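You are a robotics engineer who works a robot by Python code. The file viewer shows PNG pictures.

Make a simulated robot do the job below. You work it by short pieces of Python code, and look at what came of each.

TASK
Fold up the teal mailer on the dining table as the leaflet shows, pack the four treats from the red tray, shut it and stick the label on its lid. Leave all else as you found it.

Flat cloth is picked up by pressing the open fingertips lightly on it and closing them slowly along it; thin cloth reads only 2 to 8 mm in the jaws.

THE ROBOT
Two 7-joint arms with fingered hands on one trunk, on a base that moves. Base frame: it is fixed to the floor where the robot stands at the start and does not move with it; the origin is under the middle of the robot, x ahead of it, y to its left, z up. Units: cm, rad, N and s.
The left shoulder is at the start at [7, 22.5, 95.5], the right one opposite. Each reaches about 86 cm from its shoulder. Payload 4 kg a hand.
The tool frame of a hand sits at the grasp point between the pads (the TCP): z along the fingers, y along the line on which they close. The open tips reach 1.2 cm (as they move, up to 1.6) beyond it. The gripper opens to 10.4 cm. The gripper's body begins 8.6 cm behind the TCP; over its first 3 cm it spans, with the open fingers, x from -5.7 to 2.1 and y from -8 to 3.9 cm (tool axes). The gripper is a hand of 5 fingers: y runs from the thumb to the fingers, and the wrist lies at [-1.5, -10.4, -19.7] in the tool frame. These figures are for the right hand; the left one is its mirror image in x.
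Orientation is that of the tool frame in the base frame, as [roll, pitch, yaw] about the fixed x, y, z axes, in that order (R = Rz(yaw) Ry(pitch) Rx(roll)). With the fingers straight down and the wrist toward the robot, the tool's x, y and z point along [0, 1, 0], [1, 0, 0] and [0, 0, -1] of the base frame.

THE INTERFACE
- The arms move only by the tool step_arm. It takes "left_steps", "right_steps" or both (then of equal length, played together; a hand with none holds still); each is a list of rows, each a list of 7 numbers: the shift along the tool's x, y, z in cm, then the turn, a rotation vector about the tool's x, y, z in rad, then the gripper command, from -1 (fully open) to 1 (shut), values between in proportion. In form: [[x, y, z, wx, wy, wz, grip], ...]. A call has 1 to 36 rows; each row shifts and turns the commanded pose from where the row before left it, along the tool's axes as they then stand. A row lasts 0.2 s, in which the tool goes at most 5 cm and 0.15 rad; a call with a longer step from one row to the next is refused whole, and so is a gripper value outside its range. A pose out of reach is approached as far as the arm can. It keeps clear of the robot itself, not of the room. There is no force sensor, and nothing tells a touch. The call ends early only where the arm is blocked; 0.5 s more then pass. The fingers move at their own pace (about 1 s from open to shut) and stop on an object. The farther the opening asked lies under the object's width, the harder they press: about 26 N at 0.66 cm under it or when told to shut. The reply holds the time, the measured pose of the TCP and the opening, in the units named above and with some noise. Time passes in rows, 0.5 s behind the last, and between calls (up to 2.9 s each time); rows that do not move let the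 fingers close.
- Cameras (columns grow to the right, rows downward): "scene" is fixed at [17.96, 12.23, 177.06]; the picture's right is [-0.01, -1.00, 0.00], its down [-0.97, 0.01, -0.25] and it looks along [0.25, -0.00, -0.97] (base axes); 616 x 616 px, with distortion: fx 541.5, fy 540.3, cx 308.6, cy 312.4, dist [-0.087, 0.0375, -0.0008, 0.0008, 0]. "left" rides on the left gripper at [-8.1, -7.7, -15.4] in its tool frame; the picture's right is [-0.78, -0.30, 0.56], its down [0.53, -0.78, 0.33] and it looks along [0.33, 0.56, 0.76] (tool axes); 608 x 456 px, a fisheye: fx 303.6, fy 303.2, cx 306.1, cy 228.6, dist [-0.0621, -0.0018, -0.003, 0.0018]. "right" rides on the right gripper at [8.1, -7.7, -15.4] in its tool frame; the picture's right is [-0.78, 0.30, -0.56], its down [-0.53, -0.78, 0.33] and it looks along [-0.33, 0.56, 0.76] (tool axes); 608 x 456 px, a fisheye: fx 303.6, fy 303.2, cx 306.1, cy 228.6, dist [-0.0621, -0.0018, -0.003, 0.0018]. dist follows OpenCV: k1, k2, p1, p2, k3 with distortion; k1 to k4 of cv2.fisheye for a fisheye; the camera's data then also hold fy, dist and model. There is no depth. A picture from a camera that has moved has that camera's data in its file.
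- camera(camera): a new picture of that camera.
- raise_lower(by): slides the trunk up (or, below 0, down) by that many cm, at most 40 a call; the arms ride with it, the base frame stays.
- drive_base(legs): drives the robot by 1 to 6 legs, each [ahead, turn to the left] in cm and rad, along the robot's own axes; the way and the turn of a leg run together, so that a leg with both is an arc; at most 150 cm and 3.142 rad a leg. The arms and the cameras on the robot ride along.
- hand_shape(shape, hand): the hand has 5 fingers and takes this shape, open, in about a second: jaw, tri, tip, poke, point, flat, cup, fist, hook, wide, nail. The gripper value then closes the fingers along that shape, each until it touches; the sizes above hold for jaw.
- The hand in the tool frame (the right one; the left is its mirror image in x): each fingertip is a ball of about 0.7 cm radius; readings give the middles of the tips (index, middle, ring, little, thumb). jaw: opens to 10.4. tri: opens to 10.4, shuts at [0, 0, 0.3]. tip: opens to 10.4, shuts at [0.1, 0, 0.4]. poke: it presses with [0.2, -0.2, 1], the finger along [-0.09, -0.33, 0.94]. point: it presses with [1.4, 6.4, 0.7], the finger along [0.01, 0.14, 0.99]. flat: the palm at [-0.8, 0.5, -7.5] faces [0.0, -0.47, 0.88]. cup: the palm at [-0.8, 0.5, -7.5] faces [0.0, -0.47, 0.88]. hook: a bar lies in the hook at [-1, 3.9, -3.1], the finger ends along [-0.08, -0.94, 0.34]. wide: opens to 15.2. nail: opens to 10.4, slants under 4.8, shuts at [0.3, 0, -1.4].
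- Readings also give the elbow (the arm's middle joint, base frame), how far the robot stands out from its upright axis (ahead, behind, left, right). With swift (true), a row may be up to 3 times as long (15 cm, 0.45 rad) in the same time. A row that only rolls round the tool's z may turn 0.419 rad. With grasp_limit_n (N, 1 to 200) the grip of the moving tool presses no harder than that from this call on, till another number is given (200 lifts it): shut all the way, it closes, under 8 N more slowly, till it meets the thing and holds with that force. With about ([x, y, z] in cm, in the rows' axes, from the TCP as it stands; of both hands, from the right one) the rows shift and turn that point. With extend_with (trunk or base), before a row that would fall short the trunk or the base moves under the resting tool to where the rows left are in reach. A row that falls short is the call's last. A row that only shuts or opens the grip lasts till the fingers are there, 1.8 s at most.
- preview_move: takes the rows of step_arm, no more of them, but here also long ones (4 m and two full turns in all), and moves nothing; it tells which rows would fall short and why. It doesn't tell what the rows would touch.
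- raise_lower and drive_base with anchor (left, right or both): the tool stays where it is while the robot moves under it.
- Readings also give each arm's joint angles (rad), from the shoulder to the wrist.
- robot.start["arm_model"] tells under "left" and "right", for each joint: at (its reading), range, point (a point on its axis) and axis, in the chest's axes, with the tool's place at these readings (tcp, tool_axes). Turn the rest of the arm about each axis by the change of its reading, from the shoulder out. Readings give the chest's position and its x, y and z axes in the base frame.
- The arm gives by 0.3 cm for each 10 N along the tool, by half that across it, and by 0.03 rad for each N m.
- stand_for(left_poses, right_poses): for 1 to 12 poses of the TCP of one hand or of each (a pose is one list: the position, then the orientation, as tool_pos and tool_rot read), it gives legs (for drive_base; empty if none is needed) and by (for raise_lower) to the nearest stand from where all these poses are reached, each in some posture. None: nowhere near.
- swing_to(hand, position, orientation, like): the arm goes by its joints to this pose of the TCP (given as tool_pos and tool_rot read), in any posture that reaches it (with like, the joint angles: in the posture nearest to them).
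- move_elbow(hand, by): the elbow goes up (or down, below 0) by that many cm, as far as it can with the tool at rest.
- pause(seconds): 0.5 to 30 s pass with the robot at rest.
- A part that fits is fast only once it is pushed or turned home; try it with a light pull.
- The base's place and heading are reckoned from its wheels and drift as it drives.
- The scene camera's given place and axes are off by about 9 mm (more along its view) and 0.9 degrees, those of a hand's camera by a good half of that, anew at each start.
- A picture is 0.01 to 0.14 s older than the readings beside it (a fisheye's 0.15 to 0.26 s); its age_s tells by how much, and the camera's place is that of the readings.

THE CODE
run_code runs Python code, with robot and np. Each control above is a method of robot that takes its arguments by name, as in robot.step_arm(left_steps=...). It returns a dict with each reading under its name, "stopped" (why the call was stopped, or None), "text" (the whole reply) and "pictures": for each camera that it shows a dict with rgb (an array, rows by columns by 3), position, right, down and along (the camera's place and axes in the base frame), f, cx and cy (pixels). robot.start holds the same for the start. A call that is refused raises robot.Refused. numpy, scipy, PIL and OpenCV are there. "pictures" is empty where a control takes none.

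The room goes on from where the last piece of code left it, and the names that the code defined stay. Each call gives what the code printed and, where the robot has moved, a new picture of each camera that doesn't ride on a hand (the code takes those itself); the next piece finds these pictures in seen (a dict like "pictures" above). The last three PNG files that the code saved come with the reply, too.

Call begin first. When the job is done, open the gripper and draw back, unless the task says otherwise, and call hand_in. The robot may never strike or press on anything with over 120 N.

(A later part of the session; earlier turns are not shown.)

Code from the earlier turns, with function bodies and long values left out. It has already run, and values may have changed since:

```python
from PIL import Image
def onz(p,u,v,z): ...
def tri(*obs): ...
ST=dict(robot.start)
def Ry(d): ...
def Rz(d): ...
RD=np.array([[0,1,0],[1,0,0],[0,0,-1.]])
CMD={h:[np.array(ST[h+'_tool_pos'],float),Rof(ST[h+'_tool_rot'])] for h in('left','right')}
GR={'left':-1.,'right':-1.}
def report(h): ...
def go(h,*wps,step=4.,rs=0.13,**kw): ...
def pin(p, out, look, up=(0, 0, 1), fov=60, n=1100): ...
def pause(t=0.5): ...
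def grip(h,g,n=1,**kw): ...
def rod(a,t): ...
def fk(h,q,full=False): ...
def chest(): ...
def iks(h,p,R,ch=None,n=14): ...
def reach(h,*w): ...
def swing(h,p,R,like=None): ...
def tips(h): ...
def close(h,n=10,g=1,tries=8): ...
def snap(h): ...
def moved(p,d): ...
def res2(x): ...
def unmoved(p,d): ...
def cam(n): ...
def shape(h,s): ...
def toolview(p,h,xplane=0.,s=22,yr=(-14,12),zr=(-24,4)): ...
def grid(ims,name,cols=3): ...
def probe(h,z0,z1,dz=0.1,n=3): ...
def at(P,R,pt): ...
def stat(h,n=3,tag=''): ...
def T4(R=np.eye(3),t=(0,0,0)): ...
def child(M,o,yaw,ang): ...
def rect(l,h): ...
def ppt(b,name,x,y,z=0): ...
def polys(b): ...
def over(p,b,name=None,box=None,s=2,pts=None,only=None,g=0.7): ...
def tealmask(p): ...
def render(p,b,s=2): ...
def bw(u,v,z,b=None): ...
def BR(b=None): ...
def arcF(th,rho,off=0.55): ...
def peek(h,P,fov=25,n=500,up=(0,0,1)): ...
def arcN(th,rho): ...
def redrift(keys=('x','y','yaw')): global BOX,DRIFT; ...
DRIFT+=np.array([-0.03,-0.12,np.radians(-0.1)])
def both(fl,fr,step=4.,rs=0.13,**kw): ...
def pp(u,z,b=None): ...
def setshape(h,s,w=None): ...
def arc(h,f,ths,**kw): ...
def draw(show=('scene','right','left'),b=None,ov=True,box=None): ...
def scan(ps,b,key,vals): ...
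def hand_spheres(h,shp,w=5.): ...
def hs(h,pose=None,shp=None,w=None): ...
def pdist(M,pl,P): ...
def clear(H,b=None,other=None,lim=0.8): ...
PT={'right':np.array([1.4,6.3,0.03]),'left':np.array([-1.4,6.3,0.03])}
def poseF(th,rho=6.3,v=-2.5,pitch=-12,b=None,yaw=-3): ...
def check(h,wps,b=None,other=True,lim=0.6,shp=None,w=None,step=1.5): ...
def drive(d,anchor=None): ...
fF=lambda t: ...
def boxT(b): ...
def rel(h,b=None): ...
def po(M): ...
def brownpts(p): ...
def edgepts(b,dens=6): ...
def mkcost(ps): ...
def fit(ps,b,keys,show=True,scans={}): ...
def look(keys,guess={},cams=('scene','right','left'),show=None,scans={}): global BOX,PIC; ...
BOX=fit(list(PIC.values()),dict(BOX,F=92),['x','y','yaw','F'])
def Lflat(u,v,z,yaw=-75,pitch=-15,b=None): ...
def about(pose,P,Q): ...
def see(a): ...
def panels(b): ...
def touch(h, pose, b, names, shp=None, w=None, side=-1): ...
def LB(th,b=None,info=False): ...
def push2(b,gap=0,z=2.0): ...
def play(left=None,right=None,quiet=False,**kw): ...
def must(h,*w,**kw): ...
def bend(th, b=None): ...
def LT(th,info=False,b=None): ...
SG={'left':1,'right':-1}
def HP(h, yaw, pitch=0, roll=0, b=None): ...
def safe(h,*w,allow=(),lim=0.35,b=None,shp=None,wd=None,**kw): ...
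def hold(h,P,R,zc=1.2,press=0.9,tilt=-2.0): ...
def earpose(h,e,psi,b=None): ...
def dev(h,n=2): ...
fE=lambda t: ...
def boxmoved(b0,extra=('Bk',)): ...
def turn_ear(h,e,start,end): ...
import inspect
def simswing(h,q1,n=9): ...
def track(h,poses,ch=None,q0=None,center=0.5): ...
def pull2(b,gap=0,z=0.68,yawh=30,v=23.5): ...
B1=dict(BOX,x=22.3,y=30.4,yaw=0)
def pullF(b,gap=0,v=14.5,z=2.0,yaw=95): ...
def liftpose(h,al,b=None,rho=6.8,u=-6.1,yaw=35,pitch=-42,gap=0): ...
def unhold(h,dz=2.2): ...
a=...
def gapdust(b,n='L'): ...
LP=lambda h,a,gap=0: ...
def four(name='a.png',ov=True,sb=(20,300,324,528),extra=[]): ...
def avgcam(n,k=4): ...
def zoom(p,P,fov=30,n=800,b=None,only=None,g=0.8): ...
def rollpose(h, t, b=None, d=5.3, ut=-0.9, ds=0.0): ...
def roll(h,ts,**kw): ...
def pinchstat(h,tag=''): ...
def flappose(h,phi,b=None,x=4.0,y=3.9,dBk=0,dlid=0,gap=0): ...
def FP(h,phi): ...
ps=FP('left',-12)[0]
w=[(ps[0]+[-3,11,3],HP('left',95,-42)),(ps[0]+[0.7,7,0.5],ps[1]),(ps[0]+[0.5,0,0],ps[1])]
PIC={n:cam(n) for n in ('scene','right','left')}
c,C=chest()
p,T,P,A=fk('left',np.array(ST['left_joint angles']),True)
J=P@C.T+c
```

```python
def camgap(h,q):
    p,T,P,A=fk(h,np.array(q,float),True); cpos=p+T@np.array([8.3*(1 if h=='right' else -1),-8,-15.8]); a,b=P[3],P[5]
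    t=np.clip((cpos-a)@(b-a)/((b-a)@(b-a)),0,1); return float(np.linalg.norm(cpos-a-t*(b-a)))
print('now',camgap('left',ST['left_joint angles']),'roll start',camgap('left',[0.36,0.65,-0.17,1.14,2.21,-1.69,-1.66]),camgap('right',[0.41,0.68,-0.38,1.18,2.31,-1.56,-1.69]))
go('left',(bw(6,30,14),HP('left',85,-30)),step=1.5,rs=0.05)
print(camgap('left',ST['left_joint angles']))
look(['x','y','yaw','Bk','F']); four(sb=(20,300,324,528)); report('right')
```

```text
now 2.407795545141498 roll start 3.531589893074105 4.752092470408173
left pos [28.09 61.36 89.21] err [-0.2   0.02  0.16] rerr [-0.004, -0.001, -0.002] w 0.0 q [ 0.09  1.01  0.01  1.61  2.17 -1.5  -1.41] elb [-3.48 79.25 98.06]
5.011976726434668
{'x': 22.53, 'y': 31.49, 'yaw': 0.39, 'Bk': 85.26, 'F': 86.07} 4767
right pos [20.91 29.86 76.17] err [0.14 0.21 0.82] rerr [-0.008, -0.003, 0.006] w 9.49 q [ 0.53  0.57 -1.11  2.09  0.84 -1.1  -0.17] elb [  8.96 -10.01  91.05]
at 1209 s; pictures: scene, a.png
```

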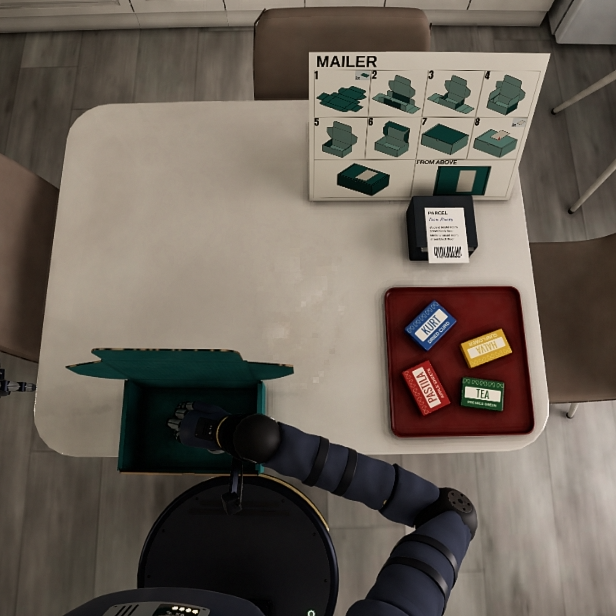

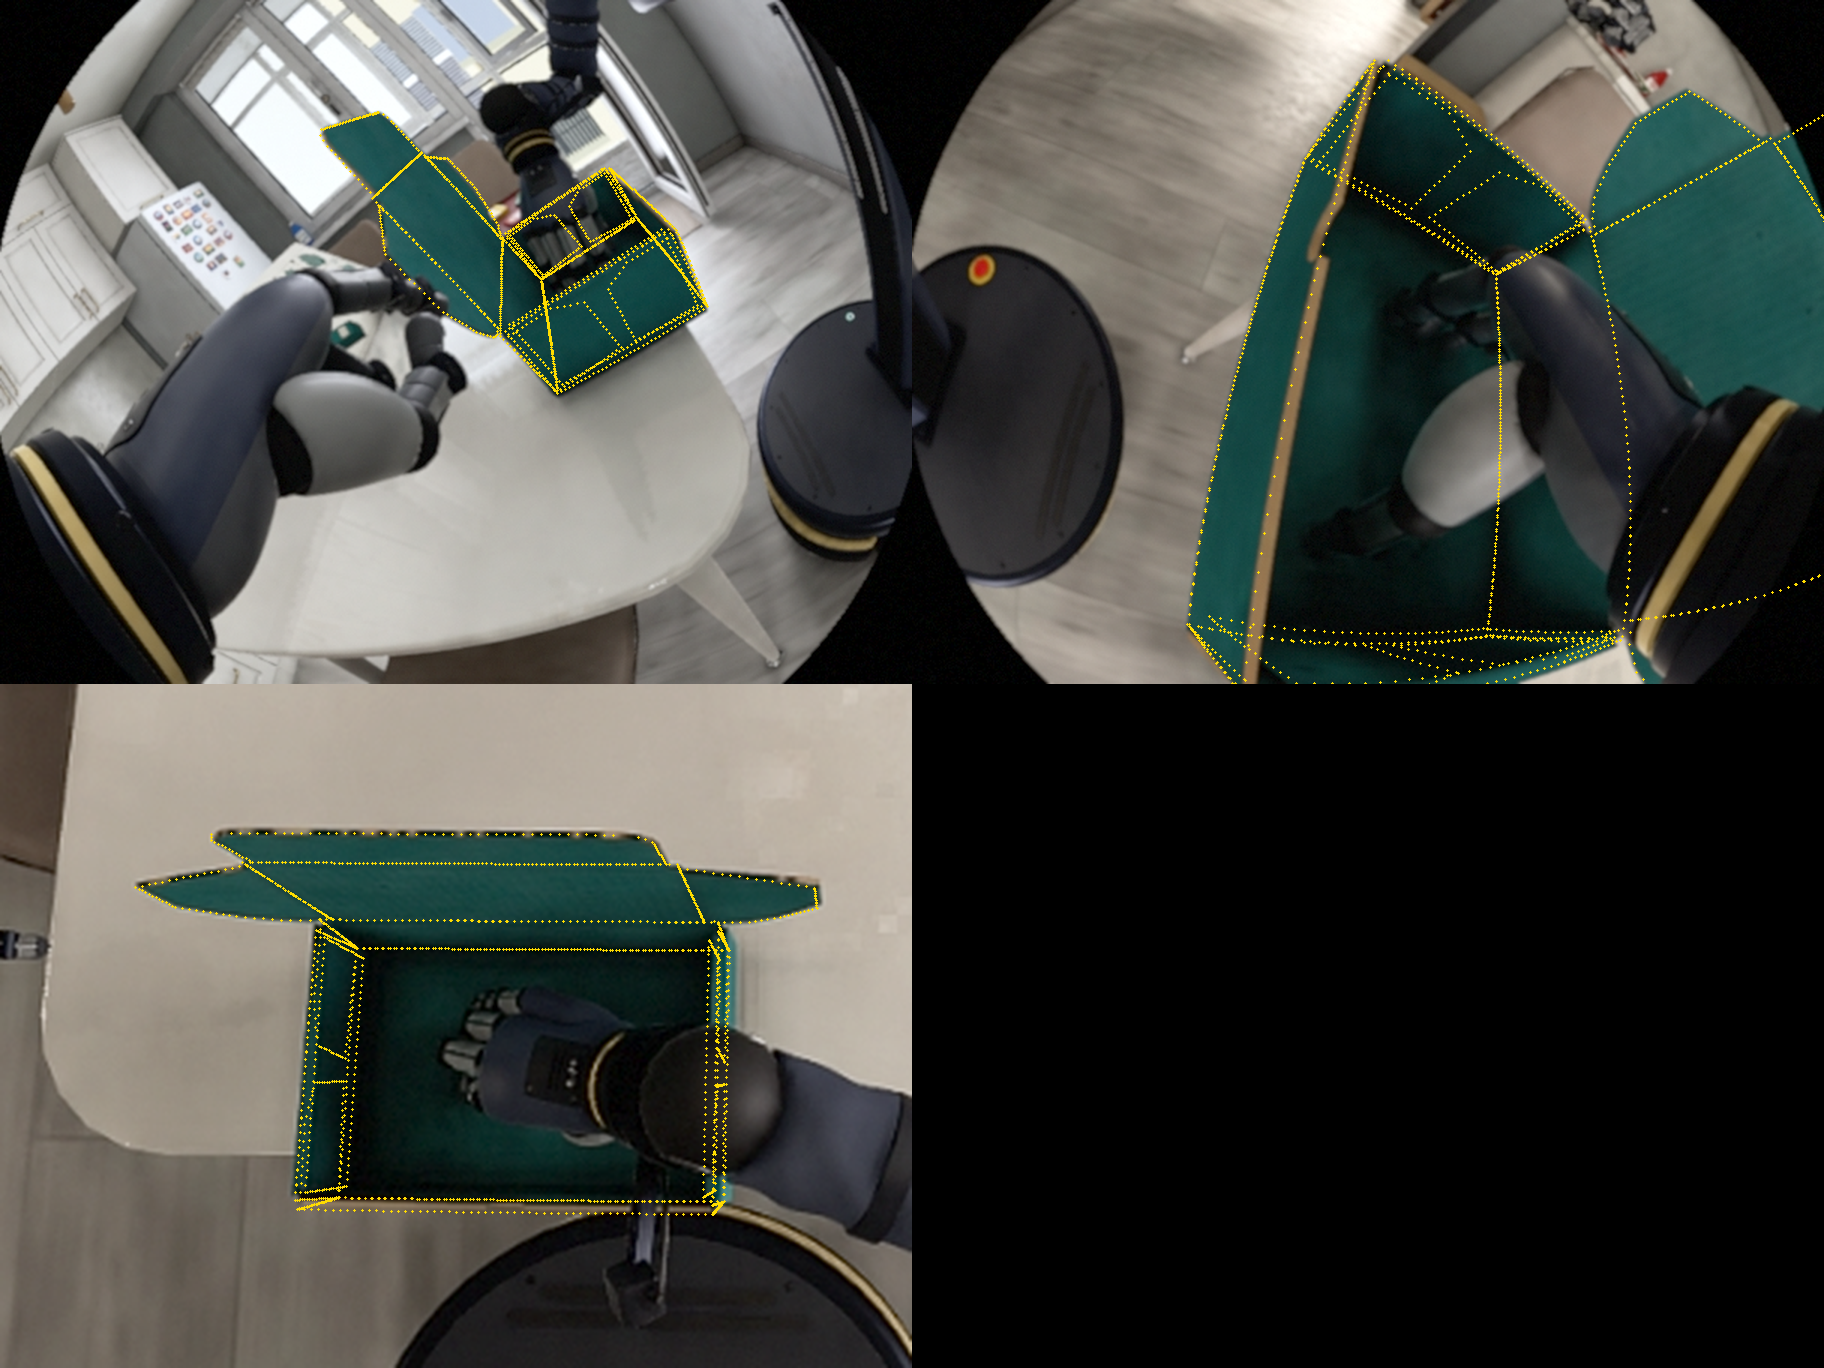

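```python
pr=avgcam('right')
safe('left',([30,62,100],HP('left',50,-30)),([38,64,104],Rz(10)@Ry(-35)@RD),step=2.5,rs=0.09)
pause(0.5); pl=avgcam('left')
qL=pin(pl,'a.png',[55,90,75],fov=70,n=1000); qR=pin(pr,'b.png',[50,90,82],fov=40,n=1000)
print(pl['position'],pr['position'])
```

```text
left pos [ 37.84  64.1  103.96] err [-0.16  0.1  -0.04] rerr [-0.005, -0.002, -0.002] w 0.0 q [ 0.14  1.11  0.02  2.4   0.36 -1.22  0.94] elb [ -2.88  81.54 101.05]
[ 24.81  53.68 112.25] [11.03 22.76 91.43]
at 1218 s; pictures: scene, a.png, b.png
```

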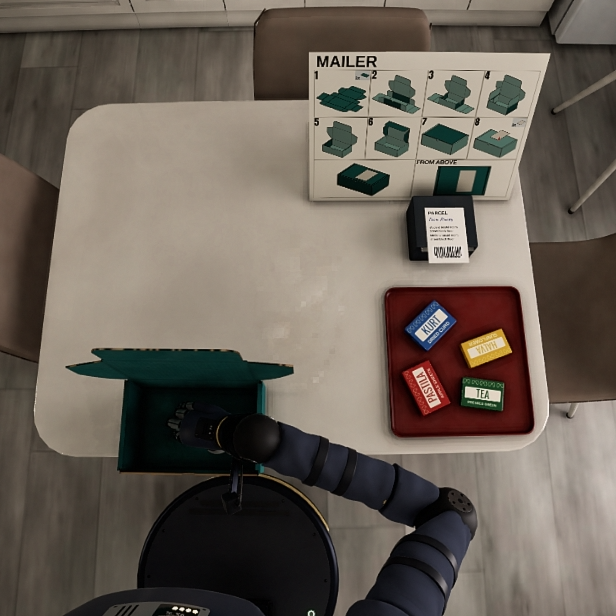

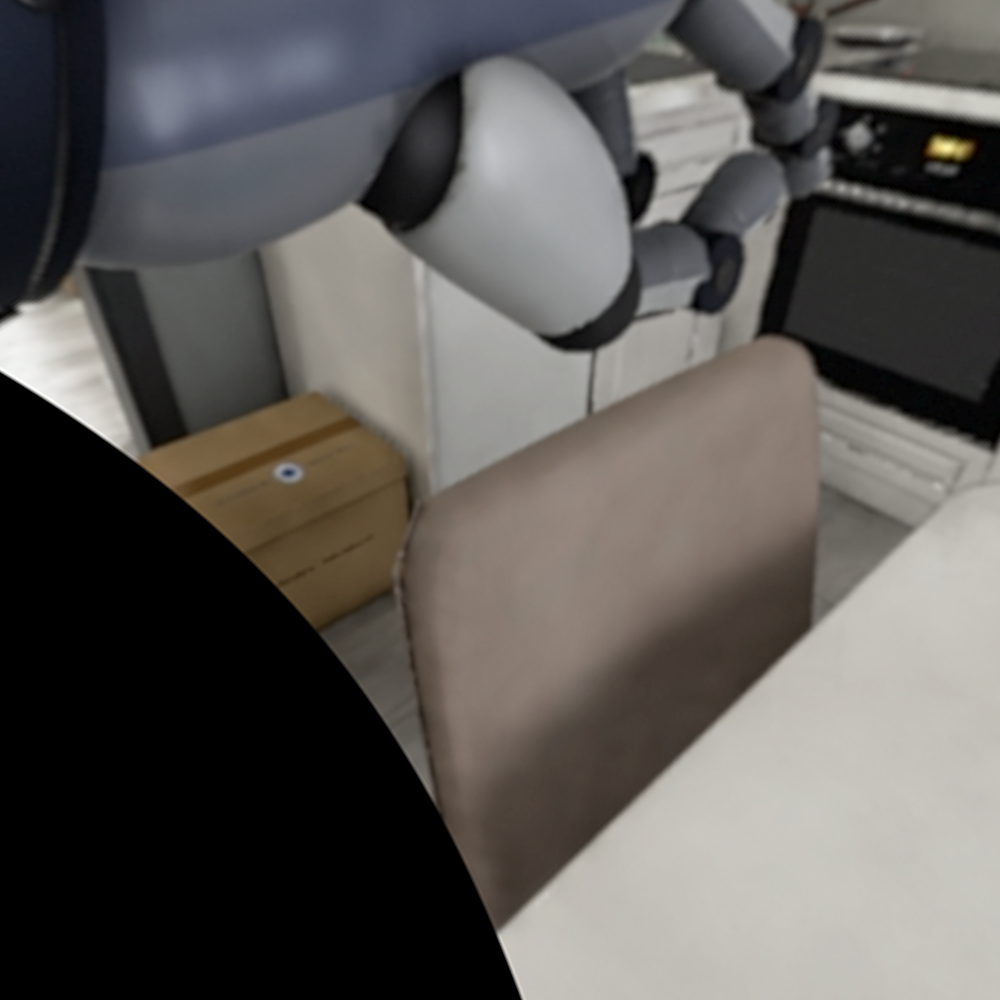

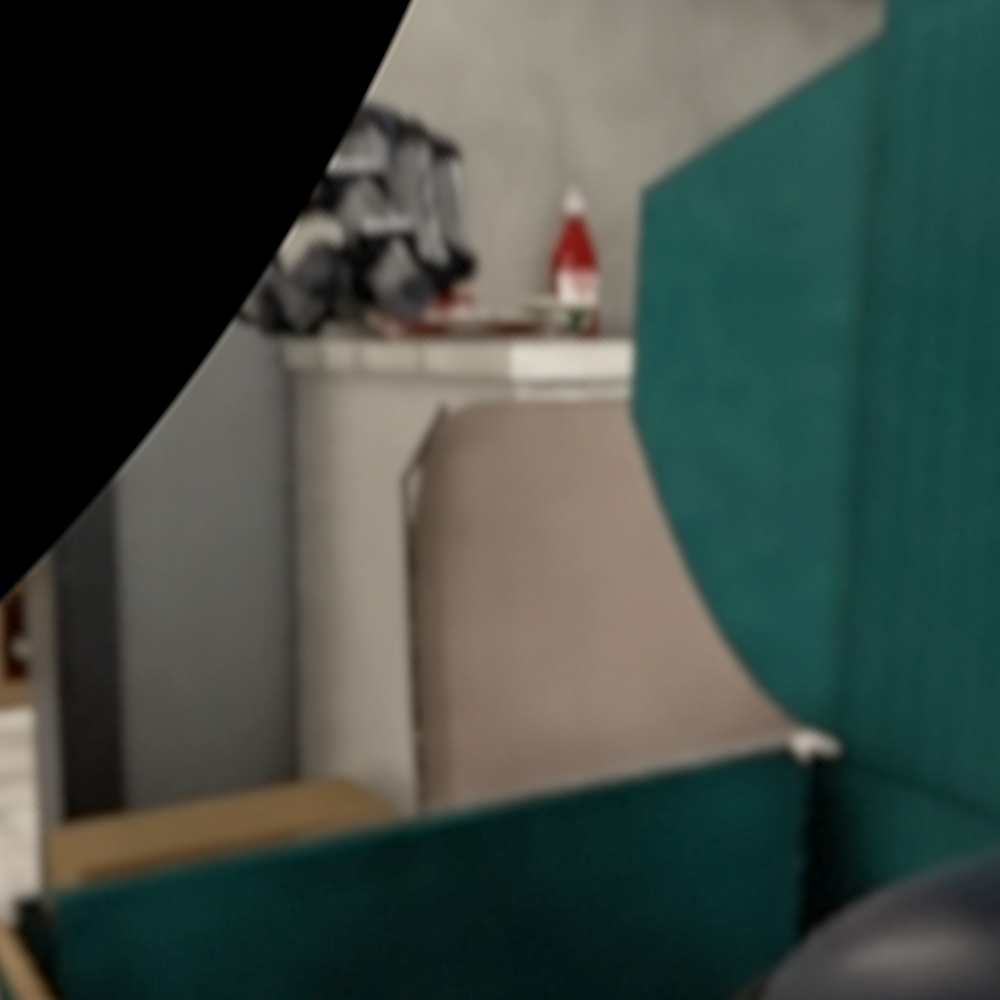

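```python
print(tri((qL,412,515),(qR,445,408)), tri((qL,396,572),(qR,405,478)))
zt=tri((qL,412,515),(qR,445,408))[0][2]
print([onz(qL,u,v,zt+0.3) for u,v in ((440,490),(600,410),(765,338))])
# has the chair moved? compare with the start picture
p0=robot.start['pictures']['scene']['rgb']; p1=robot.camera(camera='scene')['pictures']['scene']['rgb']
I=np.hstack([p0[130:400,0:120],p1[130:400,0:120]]); Image.fromarray(I).resize((960,1080),Image.LANCZOS).save('a.png')
```

```text
(array([40.39, 79.18, 87.96]), [0.37, 0.37]) (array([38.6 , 79.08, 84.83]), [0.06, 0.06])
[array([42.27, 79.82, 88.26]), array([55.2 , 80.1 , 88.26]), array([72.47, 79.42, 88.26])]
at 1220 s; pictures: a.png
```

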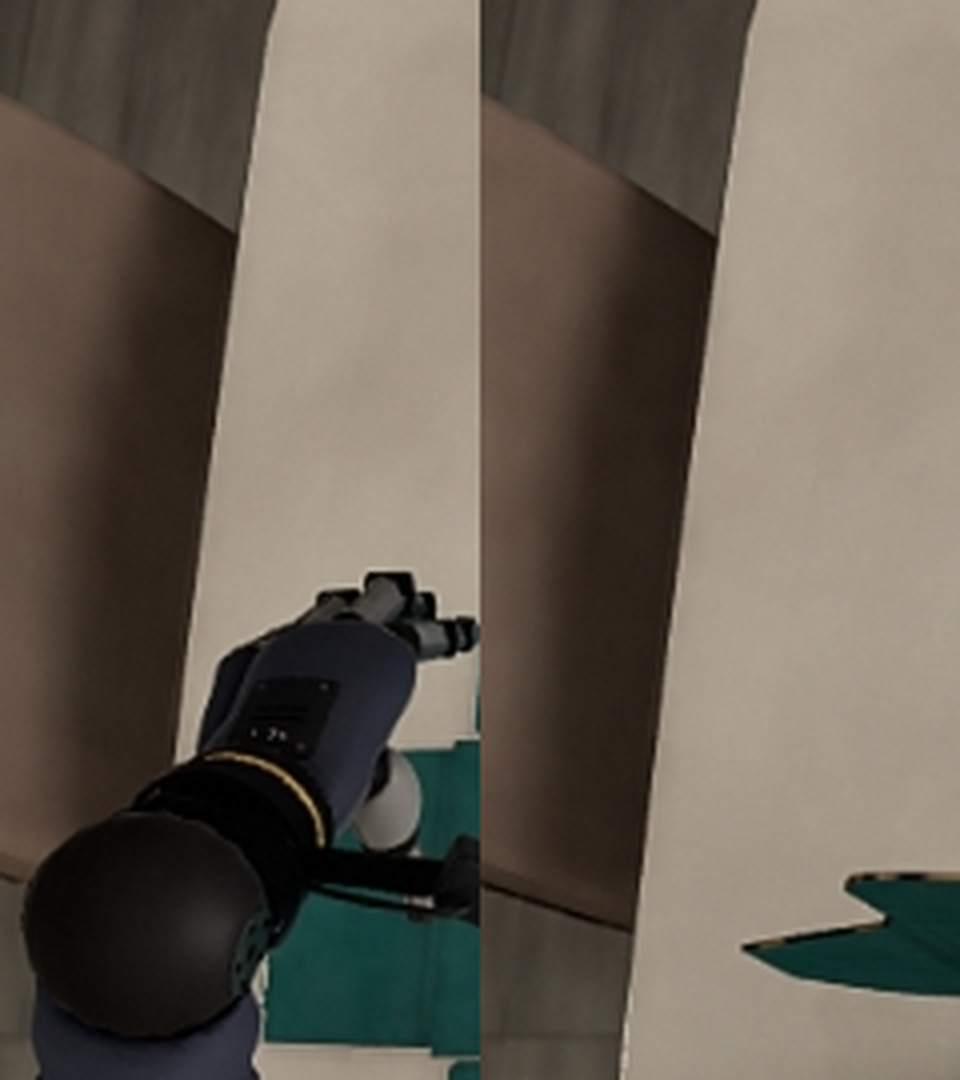

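```python
OBS={'chairL':([37.5,77,0],[78,88,88.6]),'chairR':([25,-62,0],[80,-45,89]),'stand':([68,-32,75],[82,13,103]),'disp':([50,-23,75],[69,-7,87]),'tray':([21.5,-31,75],[50.5,-3.4,78.4])}
_clear0=clear if '_clear0' not in globals() else _clear0
def clear(H,b=None,other=None,lim=0.8):
    out=_clear0(H,b,other,lim); P,r,t=H
    for k,(lo,hi) in OBS.items():
        d=np.linalg.norm(np.maximum(0,np.maximum(np.array(lo)-P,P-np.array(hi))),axis=1)-r
        if d.min()<(1.0 if k=='tray' else 2.0): out[k+':'+t[d.argmin()]]=round(float(d.min()),1)
    return out
print(DRIFT)
safe('left',([30,62,100],HP('left',50,-30)),(bw(4,28,20),HP('left',85,-30)),step=2.5,rs=0.09); pause(0.5)
PIC={n:avgcam(n,2) for n in ('scene','right','left')}
for names in (('scene',),('right',),('left',),('left','right')):
    print(names,end=' '); fit([PIC[n] for n in names],BOX,['x','y','yaw'])
```

```text
[ 0.36  0.27 -0.01]
left pos [26.28 59.66 95.03] err [-0.06  0.14 -0.02] rerr [-0.003, -0.001, 0.003] w 0.0 q [ 0.01  1.24  0.02  1.79  2.38 -1.34 -1.37] elb [ -4.75  82.81 104.54]
('scene',) {'x': 22.62, 'y': 31.41, 'yaw': 0.46} 3411
('right',) {'x': 22.39, 'y': 31.37, 'yaw': 0.84} 893
('left',) {'x': 22.42, 'y': 31.46, 'yaw': -0.43} 111
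('left', 'right') {'x': 22.4, 'y': 31.44, 'yaw': 0.71} 1045
at 1228 s; pictures: scene
```

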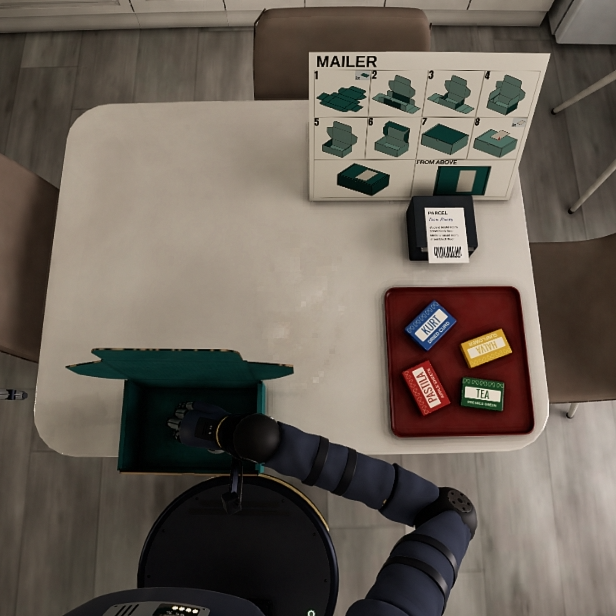

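```python
BOX.update(x=22.5,y=31.42,yaw=0.55); Be=dict(BOX)
src=inspect.getsource(flappose).replace("np.interp(phi,[-10,0,45,95],[106,104,85,72]),-48,0,b)","np.interp(phi,[-10,0,45,95],[104,103,85,72]),np.interp(phi,[0,60],[-34,-42]),0,b)"); exec(src)
WR=lambda h,ps: ps[0]+ps[1]@[1.5*SG[h],-10.4,-19.7]
Hr=hs('right')
for phi in (-12,5,20,40,60,80,95):
    ps,b,who=FP('left',phi); print(phi,ps[0],'wrist',WR('left',ps),who,clear(hs('left',ps,'point'),b,Hr,0.5))
ps=FP('left',-12)[0]
w=[(ps[0]+[-3,6.5,12],HP('left',95,-30)),(ps[0]+[1,4.5,10],ps[1]),(ps[0]+[1,1,8],ps[1]),(ps[0]+[0.5,0,0],ps[1])]
print([WR('left',x) for x in w]); print(check('left',w),reach('left',*w,*[FP('left',t)[0] for t in (0,30,60,95)]))
for r in track('left',w+[ps]): print(r[0],round(r[1],2),round(r[2],2),r[3])
```

```text
-12 [35.01 50.99 83.3 ] wrist [41.04 69.74 93.81] ('dL', np.str_('index'), [4.0, -3.9]) {'dL:index': 0.0}
5 [33.58 51.36 83.29] wrist [38.64 70.52 93.58] ('dL', np.str_('index'), [4.0, -3.9]) {'dL:index': 0.0}
20 [31.05 51.4  83.08] wrist [34.11 71.33 92.67] ('dL', np.str_('index'), [4.0, -3.9]) {'dL:index': -0.0}
40 [28.44 50.93 82.51] wrist [28.66 71.52 91.15] ('dL', np.str_('index'), [4.0, -3.9]) {'dL:index': 0.0}
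60 [26.88 49.92 82.09] wrist [24.93 70.8  89.77] ('dL', np.str_('index'), [4.0, -3.9]) {'dL:index': 0.0}
80 [25.95 48.74 82.17] wrist [22.11 69.35 89.85] ('dL', np.str_('index'), [4.0, -3.9]) {'dL:index': 0.0}
95 [25.61 47.7  82.31] wrist [20.38 68.   89.99] ('dL', np.str_('index'), [4.0, -3.9]) {'dL:index': -0.0}
[array([ 34.97,  76.18, 107.16]), array([ 42.04,  74.24, 103.81]), array([ 42.04,  70.74, 101.81]), array([41.54, 69.74, 93.81])]
{} (True, 'every row is in reach')
[ 0.55  0.98 -0.32  1.52  2.21 -1.62 -1.31] 0.0 0.39 [  4.81  78.71 100.14]
[ 0.82  0.83 -0.59  1.21  2.24 -1.75 -1.49] 0.0 0.25 [ 11.16  75.33 100.67]
[ 0.76  0.77 -0.57  1.26  2.19 -1.69 -1.47] 0.0 0.32 [11.29 74.   98.85]
[ 0.67  0.7  -0.59  1.15  2.11 -1.66 -1.63] 0.0 0.34 [10.65 72.17 96.02]
[ 0.65  0.71 -0.58  1.18  2.11 -1.66 -1.63] 0.0 0.35 [10.16 72.44 95.88]
at 1230 s; pictures: scene
```

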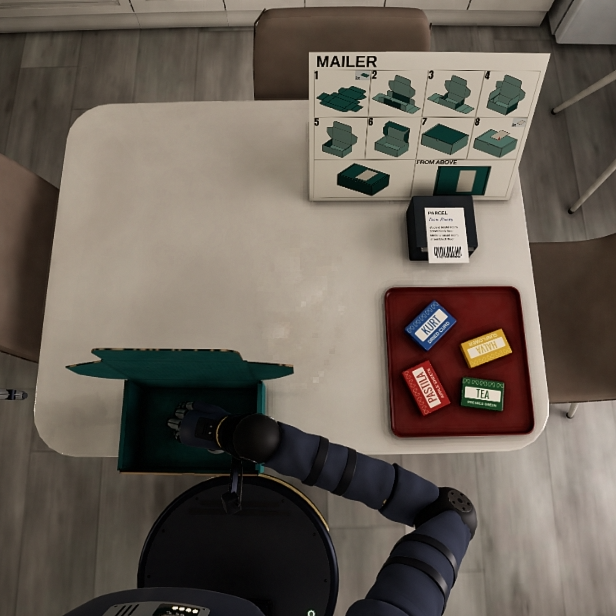

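```python
safe('left',*w,step=1.8,rs=0.07); go('left',ps,quiet=True)
arc('left',lambda a:FP('left',a)[0],np.arange(-8,41,3.),quiet=True); print(dev('left'))
look(['x','y','yaw','Bk','lid','dL'],{'dL':40,'Bk':90,'lid':8},scans={'lid':np.arange(0,25,2.),'dL':np.arange(0,70,4.)}); four(sb=(20,300,324,528))
```

```text
left pos [35.31 50.95 83.3 ] err [-0.2  -0.04  0.  ] rerr [0.0, 0.001, -0.001] w 0.0 q [ 0.64  0.67 -0.52  1.15  2.05 -1.7  -1.62] elb [10.52 71.41 95.23]
(0.13403606770253199, [-0.13, 0.02, -0.02], [-0.001, 0.006, 0.0])
{'x': 21.33, 'y': 31.72, 'yaw': 4.52, 'Bk': 83.09, 'lid': 14.18, 'dL': 33.0} 5919
at 1242 s; pictures: scene, a.png
```

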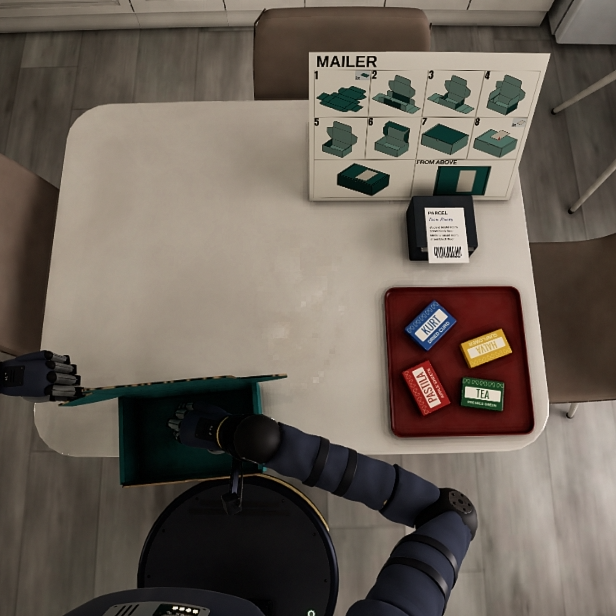

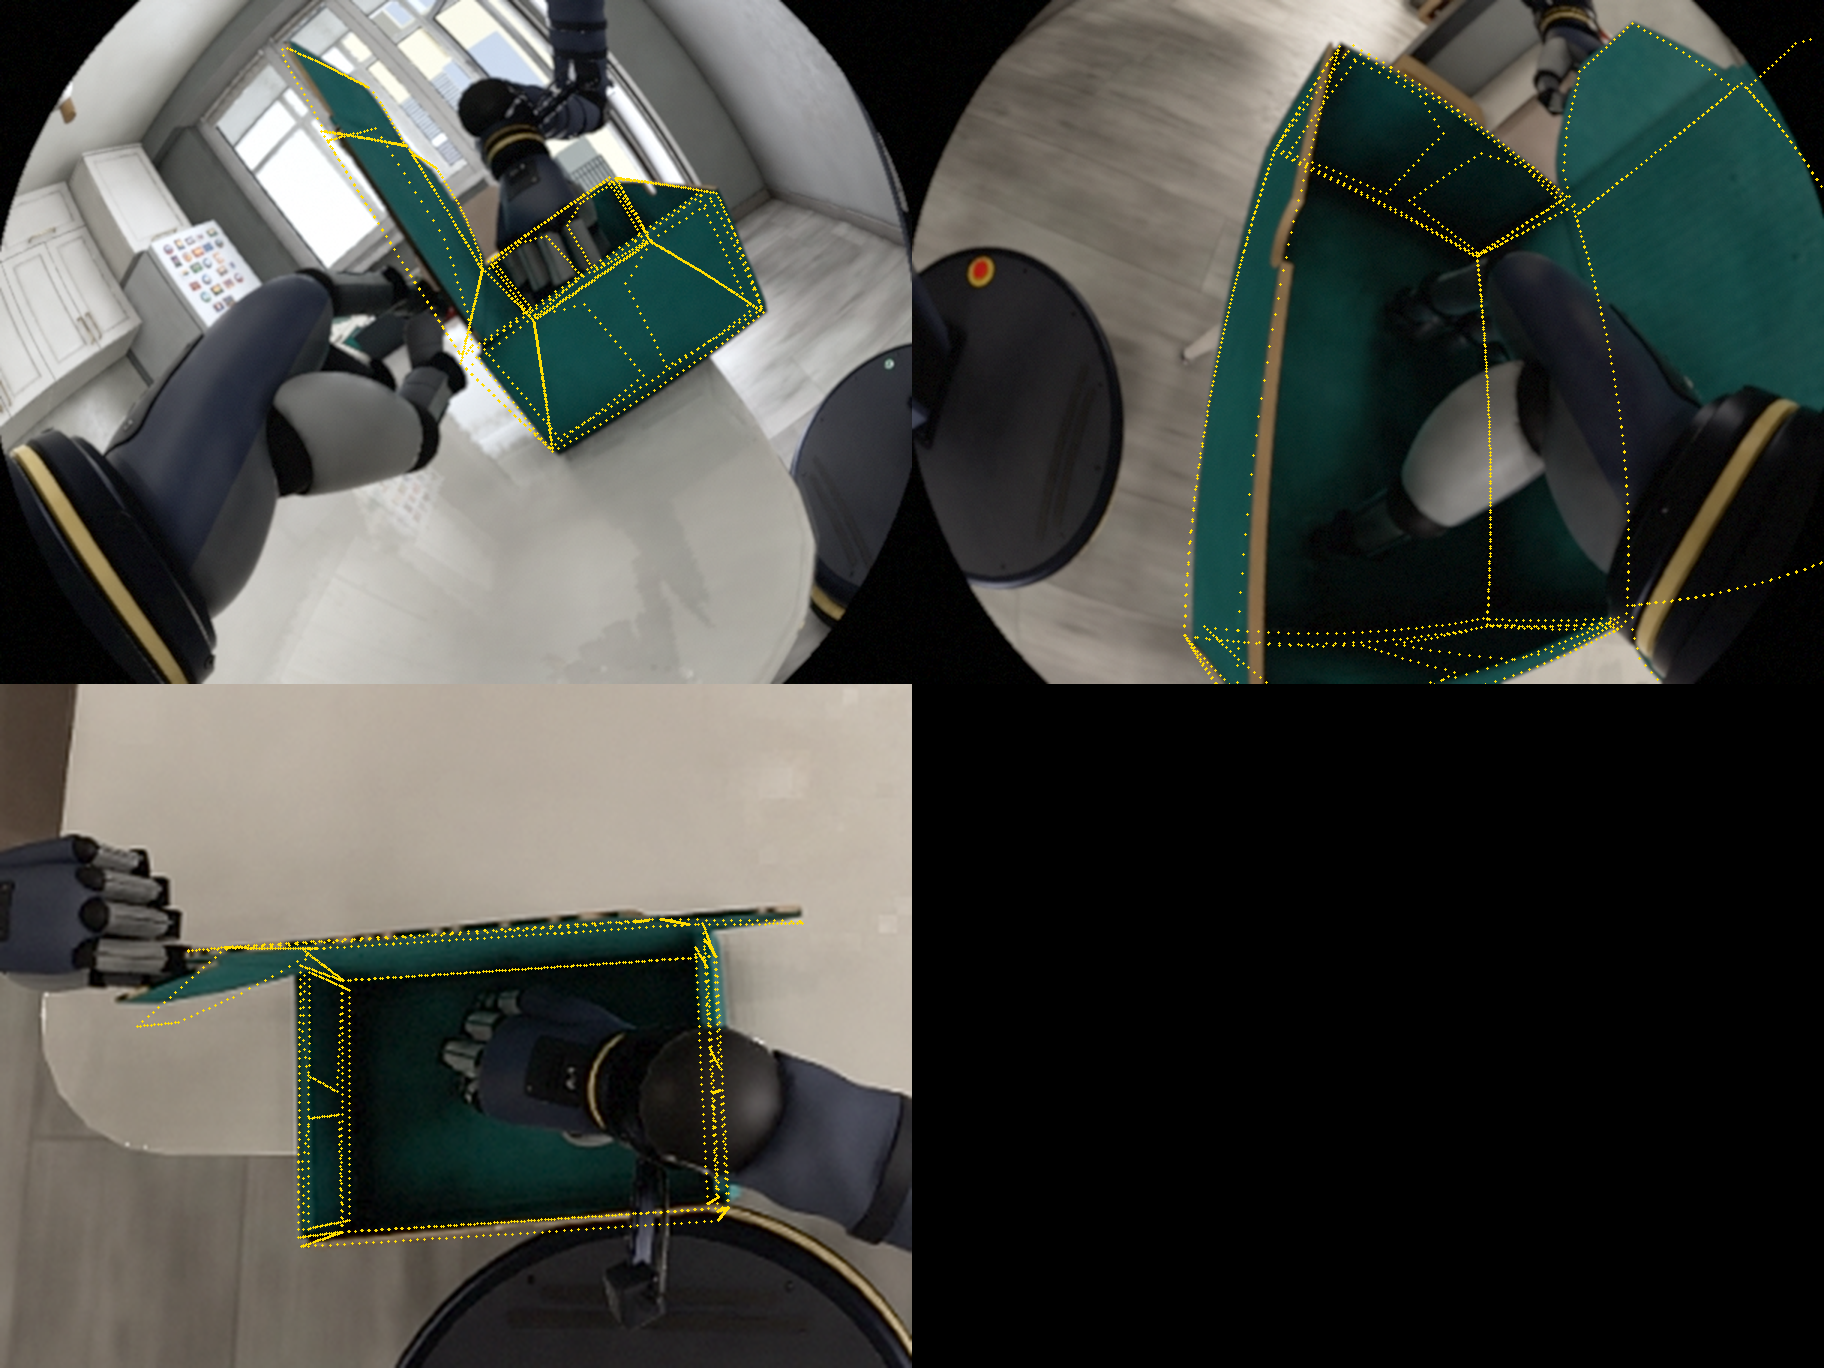

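```python
print(dev('right'),ST['right_fingertips'])
look(['x','y','yaw','Bk','lid','dL','tip'],{'dL':20,'Bk':88,'lid':10,'yaw':5.5},scans={'dL':np.arange(0,40,3.)}); ex=[over(PIC['left'],BOX,s=1.5)]
arc('left',lambda a:FP('left',a)[0],np.arange(36,-13,-4.),quiet=True); pause(1)
look(['x','y','yaw','Bk','lid','dL'],{'dL':8,'Bk':87,'lid':5,'tip':0},scans={'lid':np.arange(0,20,2.),'dL':np.arange(0,40,3.)}); four(sb=(20,300,324,528),extra=ex); print(dev('right'))
```

```text
(0.7826043319167257, [-0.04, 0.27, 0.74], [-0.006, -0.003, 0.007]) [[0.63, 5.64, 0.24], [-1.1, 5.86, 0.39], [-2.76, 5.88, 0.08], [-4.32, 5.68, -1.94], [-0.01, -5.66, 0.11]]
{'x': 21.36, 'y': 31.82, 'yaw': 6.91, 'Bk': 86.29, 'lid': 9.44, 'dL': 15.76, 'tip': 0.13} 4907
{'x': 21.34, 'y': 31.77, 'yaw': 6.91, 'Bk': 87.47, 'lid': 6.03, 'dL': 11.56} 4700
(0.7717718631778677, [-0.01, 0.25, 0.73], [-0.007, -0.003, 0.005])
at 1255 s; pictures: scene, a.png
```

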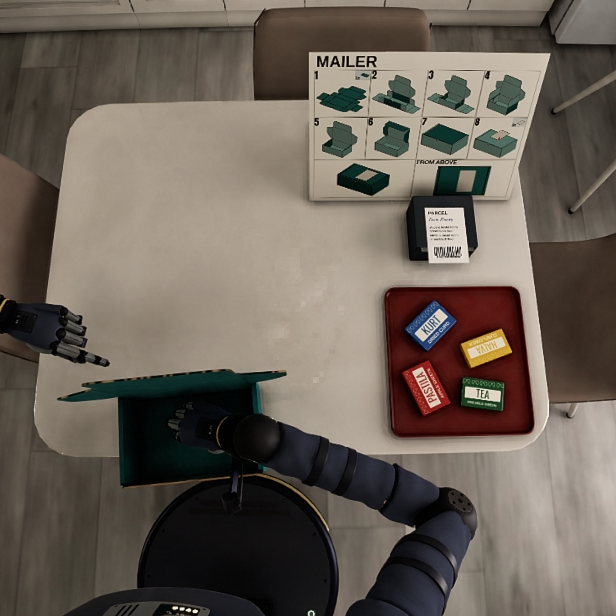

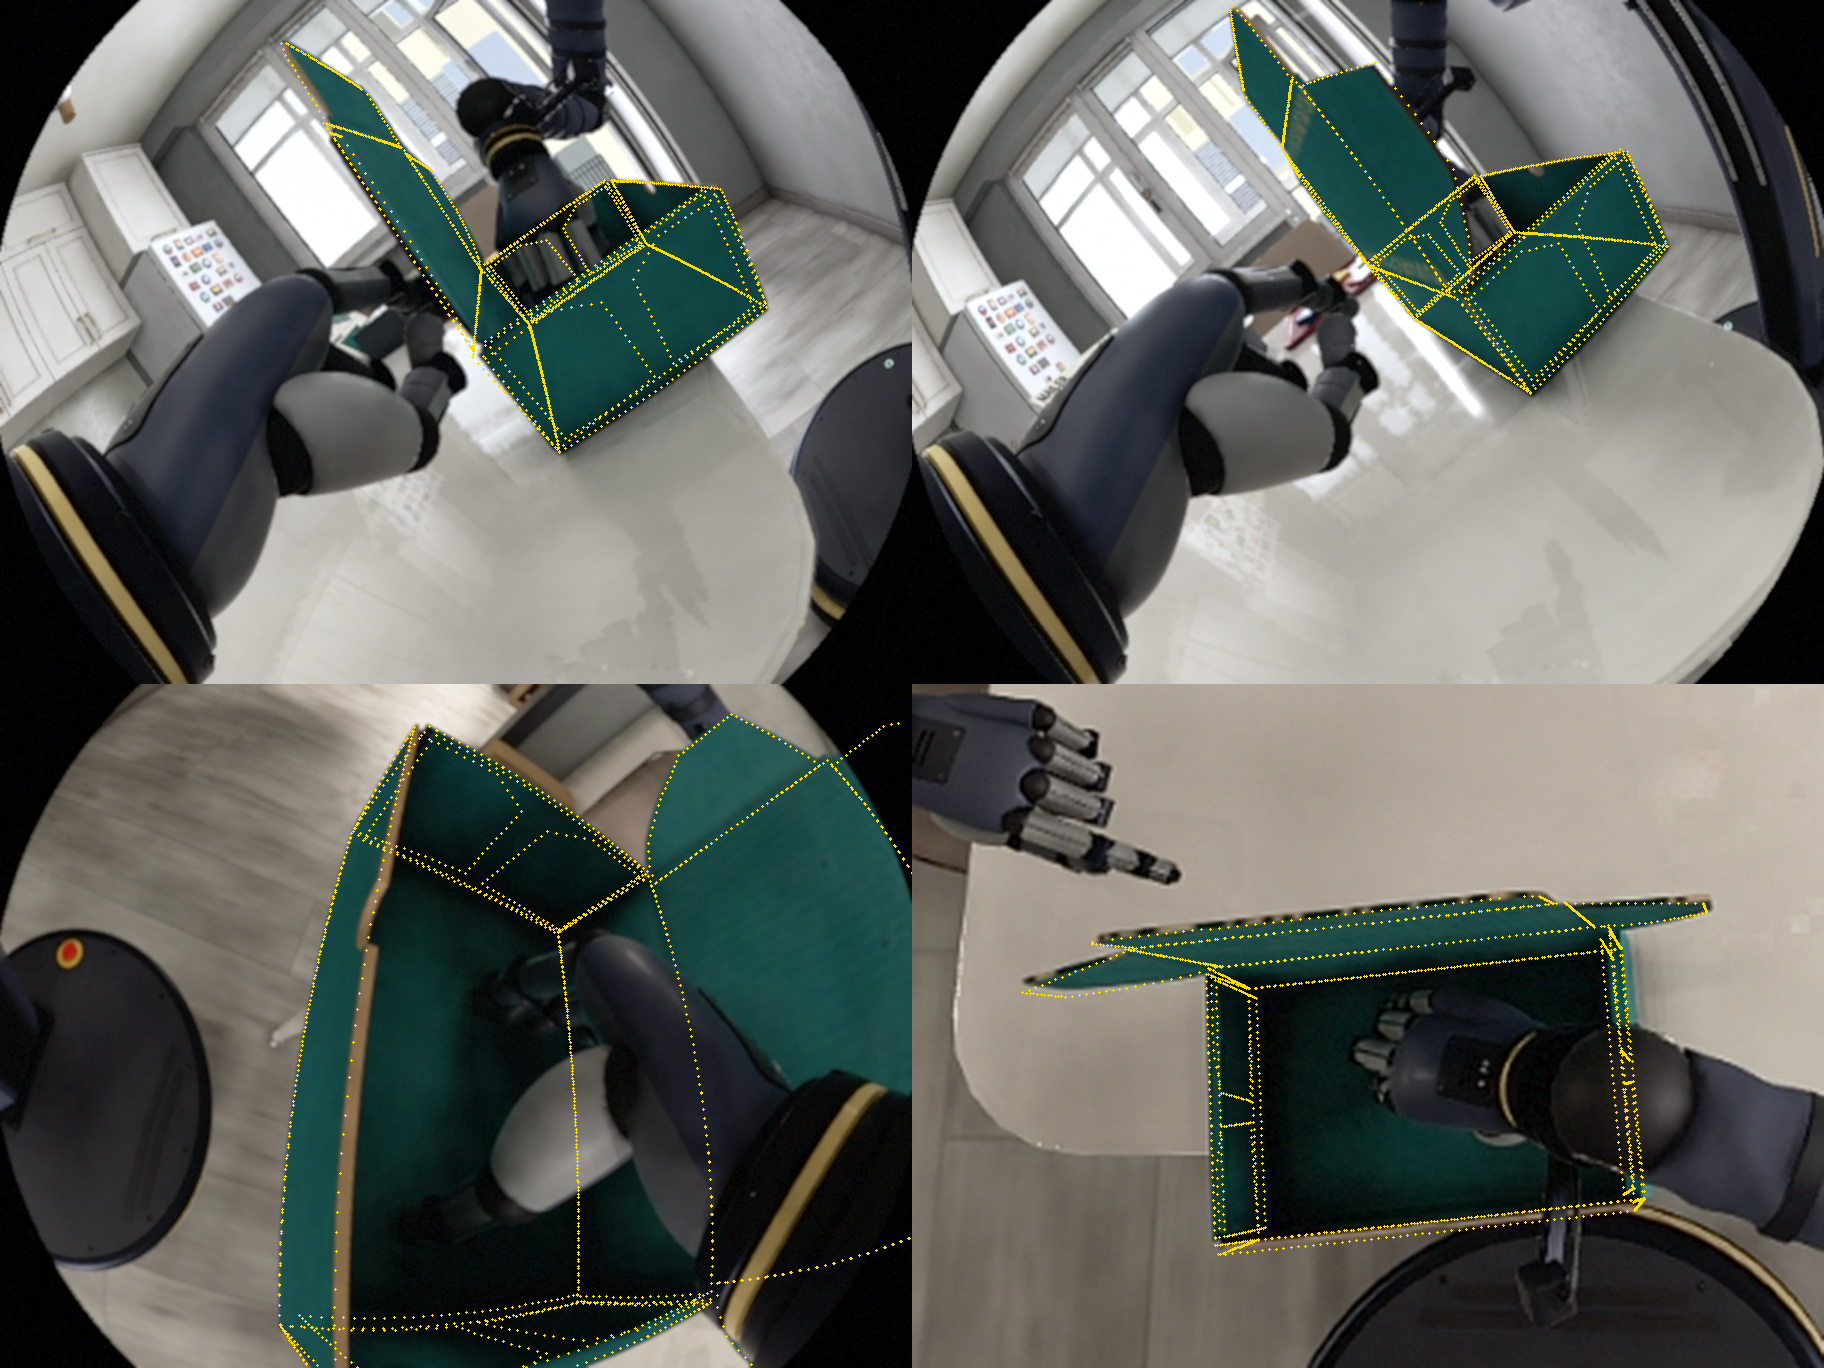

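```python
ps=CMD['left']
safe('left',(ps[0]+[0.5,0,8],None),(ps[0]+[-1,5,12],HP('left',92,-28)),(bw(-6,24,18),HP('left',60,-20)),step=2,rs=0.08,quiet=True)
unhold('right'); p,R=CMD['right']
safe('right',(p+[-1.5,0,12],None),(bw(-8,-18,16),HP('right',55,-10,0,dict(BOX,yaw=0))),quiet=True,allow=('base',))
setshape('right','point')
drive(-14)
look(['x','y','yaw','Bk','lid','dL'])
def push2(b,gap=0,z=2.2,v=9.):
    out=[]
    for h,s in(('left',1),('right',-1)):
        R=BR(b)@Rz(-25*s)@Ry(-12)@RD; ps,_=touch(h,(at(ppt(b,'F',z,-s*v,-0.8),R,PT[h]),R),b,['F'],'point')
        out.append([(ps[0]-BR(b)@[gap,0,0],R)])
    return out
a,b_=push2(BOX,1.5); B1=dict(BOX,x=27.5,y=31,yaw=0)
for h,w0,w1 in (('left',a,push2(B1)[0]),('right',b_,push2(B1)[1])):
    w=[(w0[0][0]+[-2,0,8],w0[0][1]),w0[0]]; print(h,check(h,w),reach(h,*w,*w1),w0[0][0])
```

```text
Traceback (most recent call last):
  File "code149", line 2, in <module>
    safe('left',(ps[0]+[0.5,0,8],None),(ps[0]+[-1,5,12],HP('left',92,-28)),(bw(-6,24,18),HP('left',60,-20)),step=2,rs=0.08,quiet=True)
    ~~~~^^^^^^^^^^^^^^^^^^^^^^^^^^^^^^^^^^^^^^^^^^^^^^^^^^^^^^^^^^^^^^^^^^^^^^^^^^^^^^^^^^^^^^^^^^^^^^^^^^^^^^^^^^^^^^^^^^^^^^^^^^^^^^
  File "code82", line 5, in safe
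    return must(h,*w,**kw)
  File "code71", line 21, in must
    if not ok: raise RuntimeError(t)
               ^^^^^^^^^^^^^^^^^^^^^
RuntimeError: left hand would fall short: row 12 (row 12: joint 4 at its end (1 is at the shoulder); short by 2.2 cm and 0.052 rad; the last pose is in reach with the trunk moved by 5.0 cm; with extend_with the robot looks for a place from which the rows are in reach)
at 1258 s; pictures: scene
```

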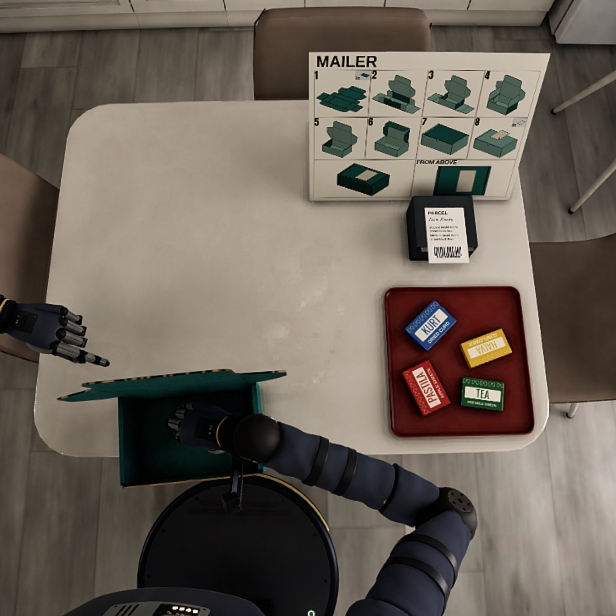

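```python
ps=CMD['left']; B0y=dict(BOX,yaw=0)
safe('left',(ps[0]+[0.5,0,8],None),(ps[0]+[-1,5,12],HP('left',92,-28,0,B0y)),([26,59,96],HP('left',80,-28,0,B0y)),step=2,rs=0.08,quiet=True)
unhold('right'); p,R=CMD['right']
safe('right',(p+[-1.0,0,12],None),([22,8,92],HP('right',65,-10,0,B0y)),quiet=True,allow=('base',))
setshape('right','point')
drive(-20)
look(['x','y','yaw','Bk','lid','dL'])
def push2(b,gap=0,z=2.2,v=9.):
    out=[]
    for h,s in(('left',1),('right',-1)):
        R=BR(b)@Rz(-28*s)@Ry(-12)@RD; ps,_=touch(h,(at(ppt(b,'F',z,-s*v,-0.8),R,PT[h]),R),b,['F'],'point')
        out.append([(ps[0]-BR(b)@[gap,0,0],R)])
    return out
a,b_=push2(BOX,1.5); B1=dict(BOX,x=27.5,y=31,yaw=0); W={}
for h,w0,w1 in (('left',a,push2(B1)[0]),('right',b_,push2(B1)[1])):
    W[h]=w=[(w0[0][0]+[-1,0,8],w0[0][1]),w0[0]]; print(h,check(h,w),reach(h,*w,*w1),w0[0][0])
print(clear(hs('left',a[0]),BOX,hs('right',b_[0])))
```

```text
right point 0.01 [[1.39, 6.35, -0.09], [-0.93, -0.66, -5.31], [-2.55, -1.0, -6.03], [-3.73, -1.01, -5.97], [1.75, 3.31, -2.74]] None
right 0.01 [[1.36, 6.24, 0.0], [-0.92, -0.74, -5.82], [-2.42, -0.81, -6.31], [-3.71, -0.99, -6.69], [1.79, 3.07, -2.71]]
drive None [-32.95, 28.67, 0.002]
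left bias [-19.62  -0.1    0.16]
right bias [-19.17   0.18   0.64]
{'x': 21.62, 'y': 31.76, 'yaw': 6.53, 'Bk': 87.76, 'lid': 6.1, 'dL': 12.49} 4380
left {} (False, 'left hand would fall short: row 8, 9 (row 8: joint 4 at its end (1 is at the shoulder); short by 1.5 cm and 0.087 rad; another posture of the arm reaches the last pose; with extend_with the robot looks for a place from which the rows are in reach)') [ 5.35 43.12 76.01]
right {} (True, 'every row is in reach') [ 8.34 17.02 76.01]
{}
at 1274 s; pictures: scene
```

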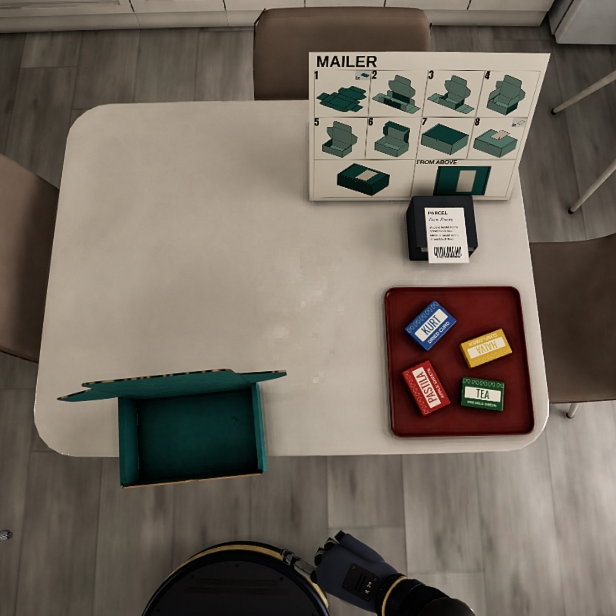

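```python
drive(-7)
for h in W: print(h,check(h,W[h]),reach(h,*W[h],*push2(B1)[h=='right']))
for h in W: safe(h,*W[h],quiet=True,step=3)
pause(0.5); PIC={n:cam(n) for n in ('scene','right','left')}
for names in (('scene',),('left','right')):
    print(names,end=' '); fit([PIC[n] for n in names],BOX,['x','y','yaw'])
B0=fit(list(PIC.values()),BOX,['x','y','yaw'])
L=[];R_=[]
for b in [dict(B0,gap=g) for g in (1.0,0.5)]+[dict(B0,**{k:B0[k]+(B1[k]-B0[k])*t for k in ('x','y','yaw')},gap=0) for t in np.linspace(0,1,18)]:
    a,b_=push2(b,b['gap']); L.append((*a[0],GR['left'])); R_.append((*b_[0],GR['right']))
play(left=L,right=R_)
both(*[[(CMD[h][0]+[-2,0,1],None)] for h in ('left','right')],quiet=True)
look(['x','y','yaw','Bk','F','lid','dL'],{k:B1[k] for k in('x','y','yaw')}); four(sb=(40,270,344,498))
```

```text
drive None [-40.25, 29.1, 0.006]
left bias [-6.98 -0.13 -0.06]
right bias [-7.04  0.02  0.05]
left {} (True, 'every row is in reach')
right {} (True, 'every row is in reach')
('scene',) {'x': 21.74, 'y': 31.67, 'yaw': 6.35} 3656
('left', 'right') {'x': 21.59, 'y': 31.82, 'yaw': 7.35} 778
{'x': 21.71, 'y': 31.77, 'yaw': 6.84} 4565
left pos [13.92 44.1  76.04] err [-0.21 -0.03  0.03] rerr [0.002, 0.001, 0.004] w 9.59 q [ 0.37  0.68 -0.69  1.85  0.53 -0.85  0.3 ] elb [-22.26  71.42  91.21]
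right pos [14.17 17.92 75.94] err [ 0.04  0.05 -0.07] rerr [0.003, 0.003, 0.003] w 0.01 q [ 0.38  0.58 -0.72  1.84  0.44 -0.9   0.34] elb [-21.32 -10.69  90.15]
{'x': 27.62, 'y': 31.85, 'yaw': -0.07, 'Bk': 87.62, 'F': 87.14, 'lid': 6.02, 'dL': 11.07} 4377
at 1290 s; pictures: scene, a.png
```

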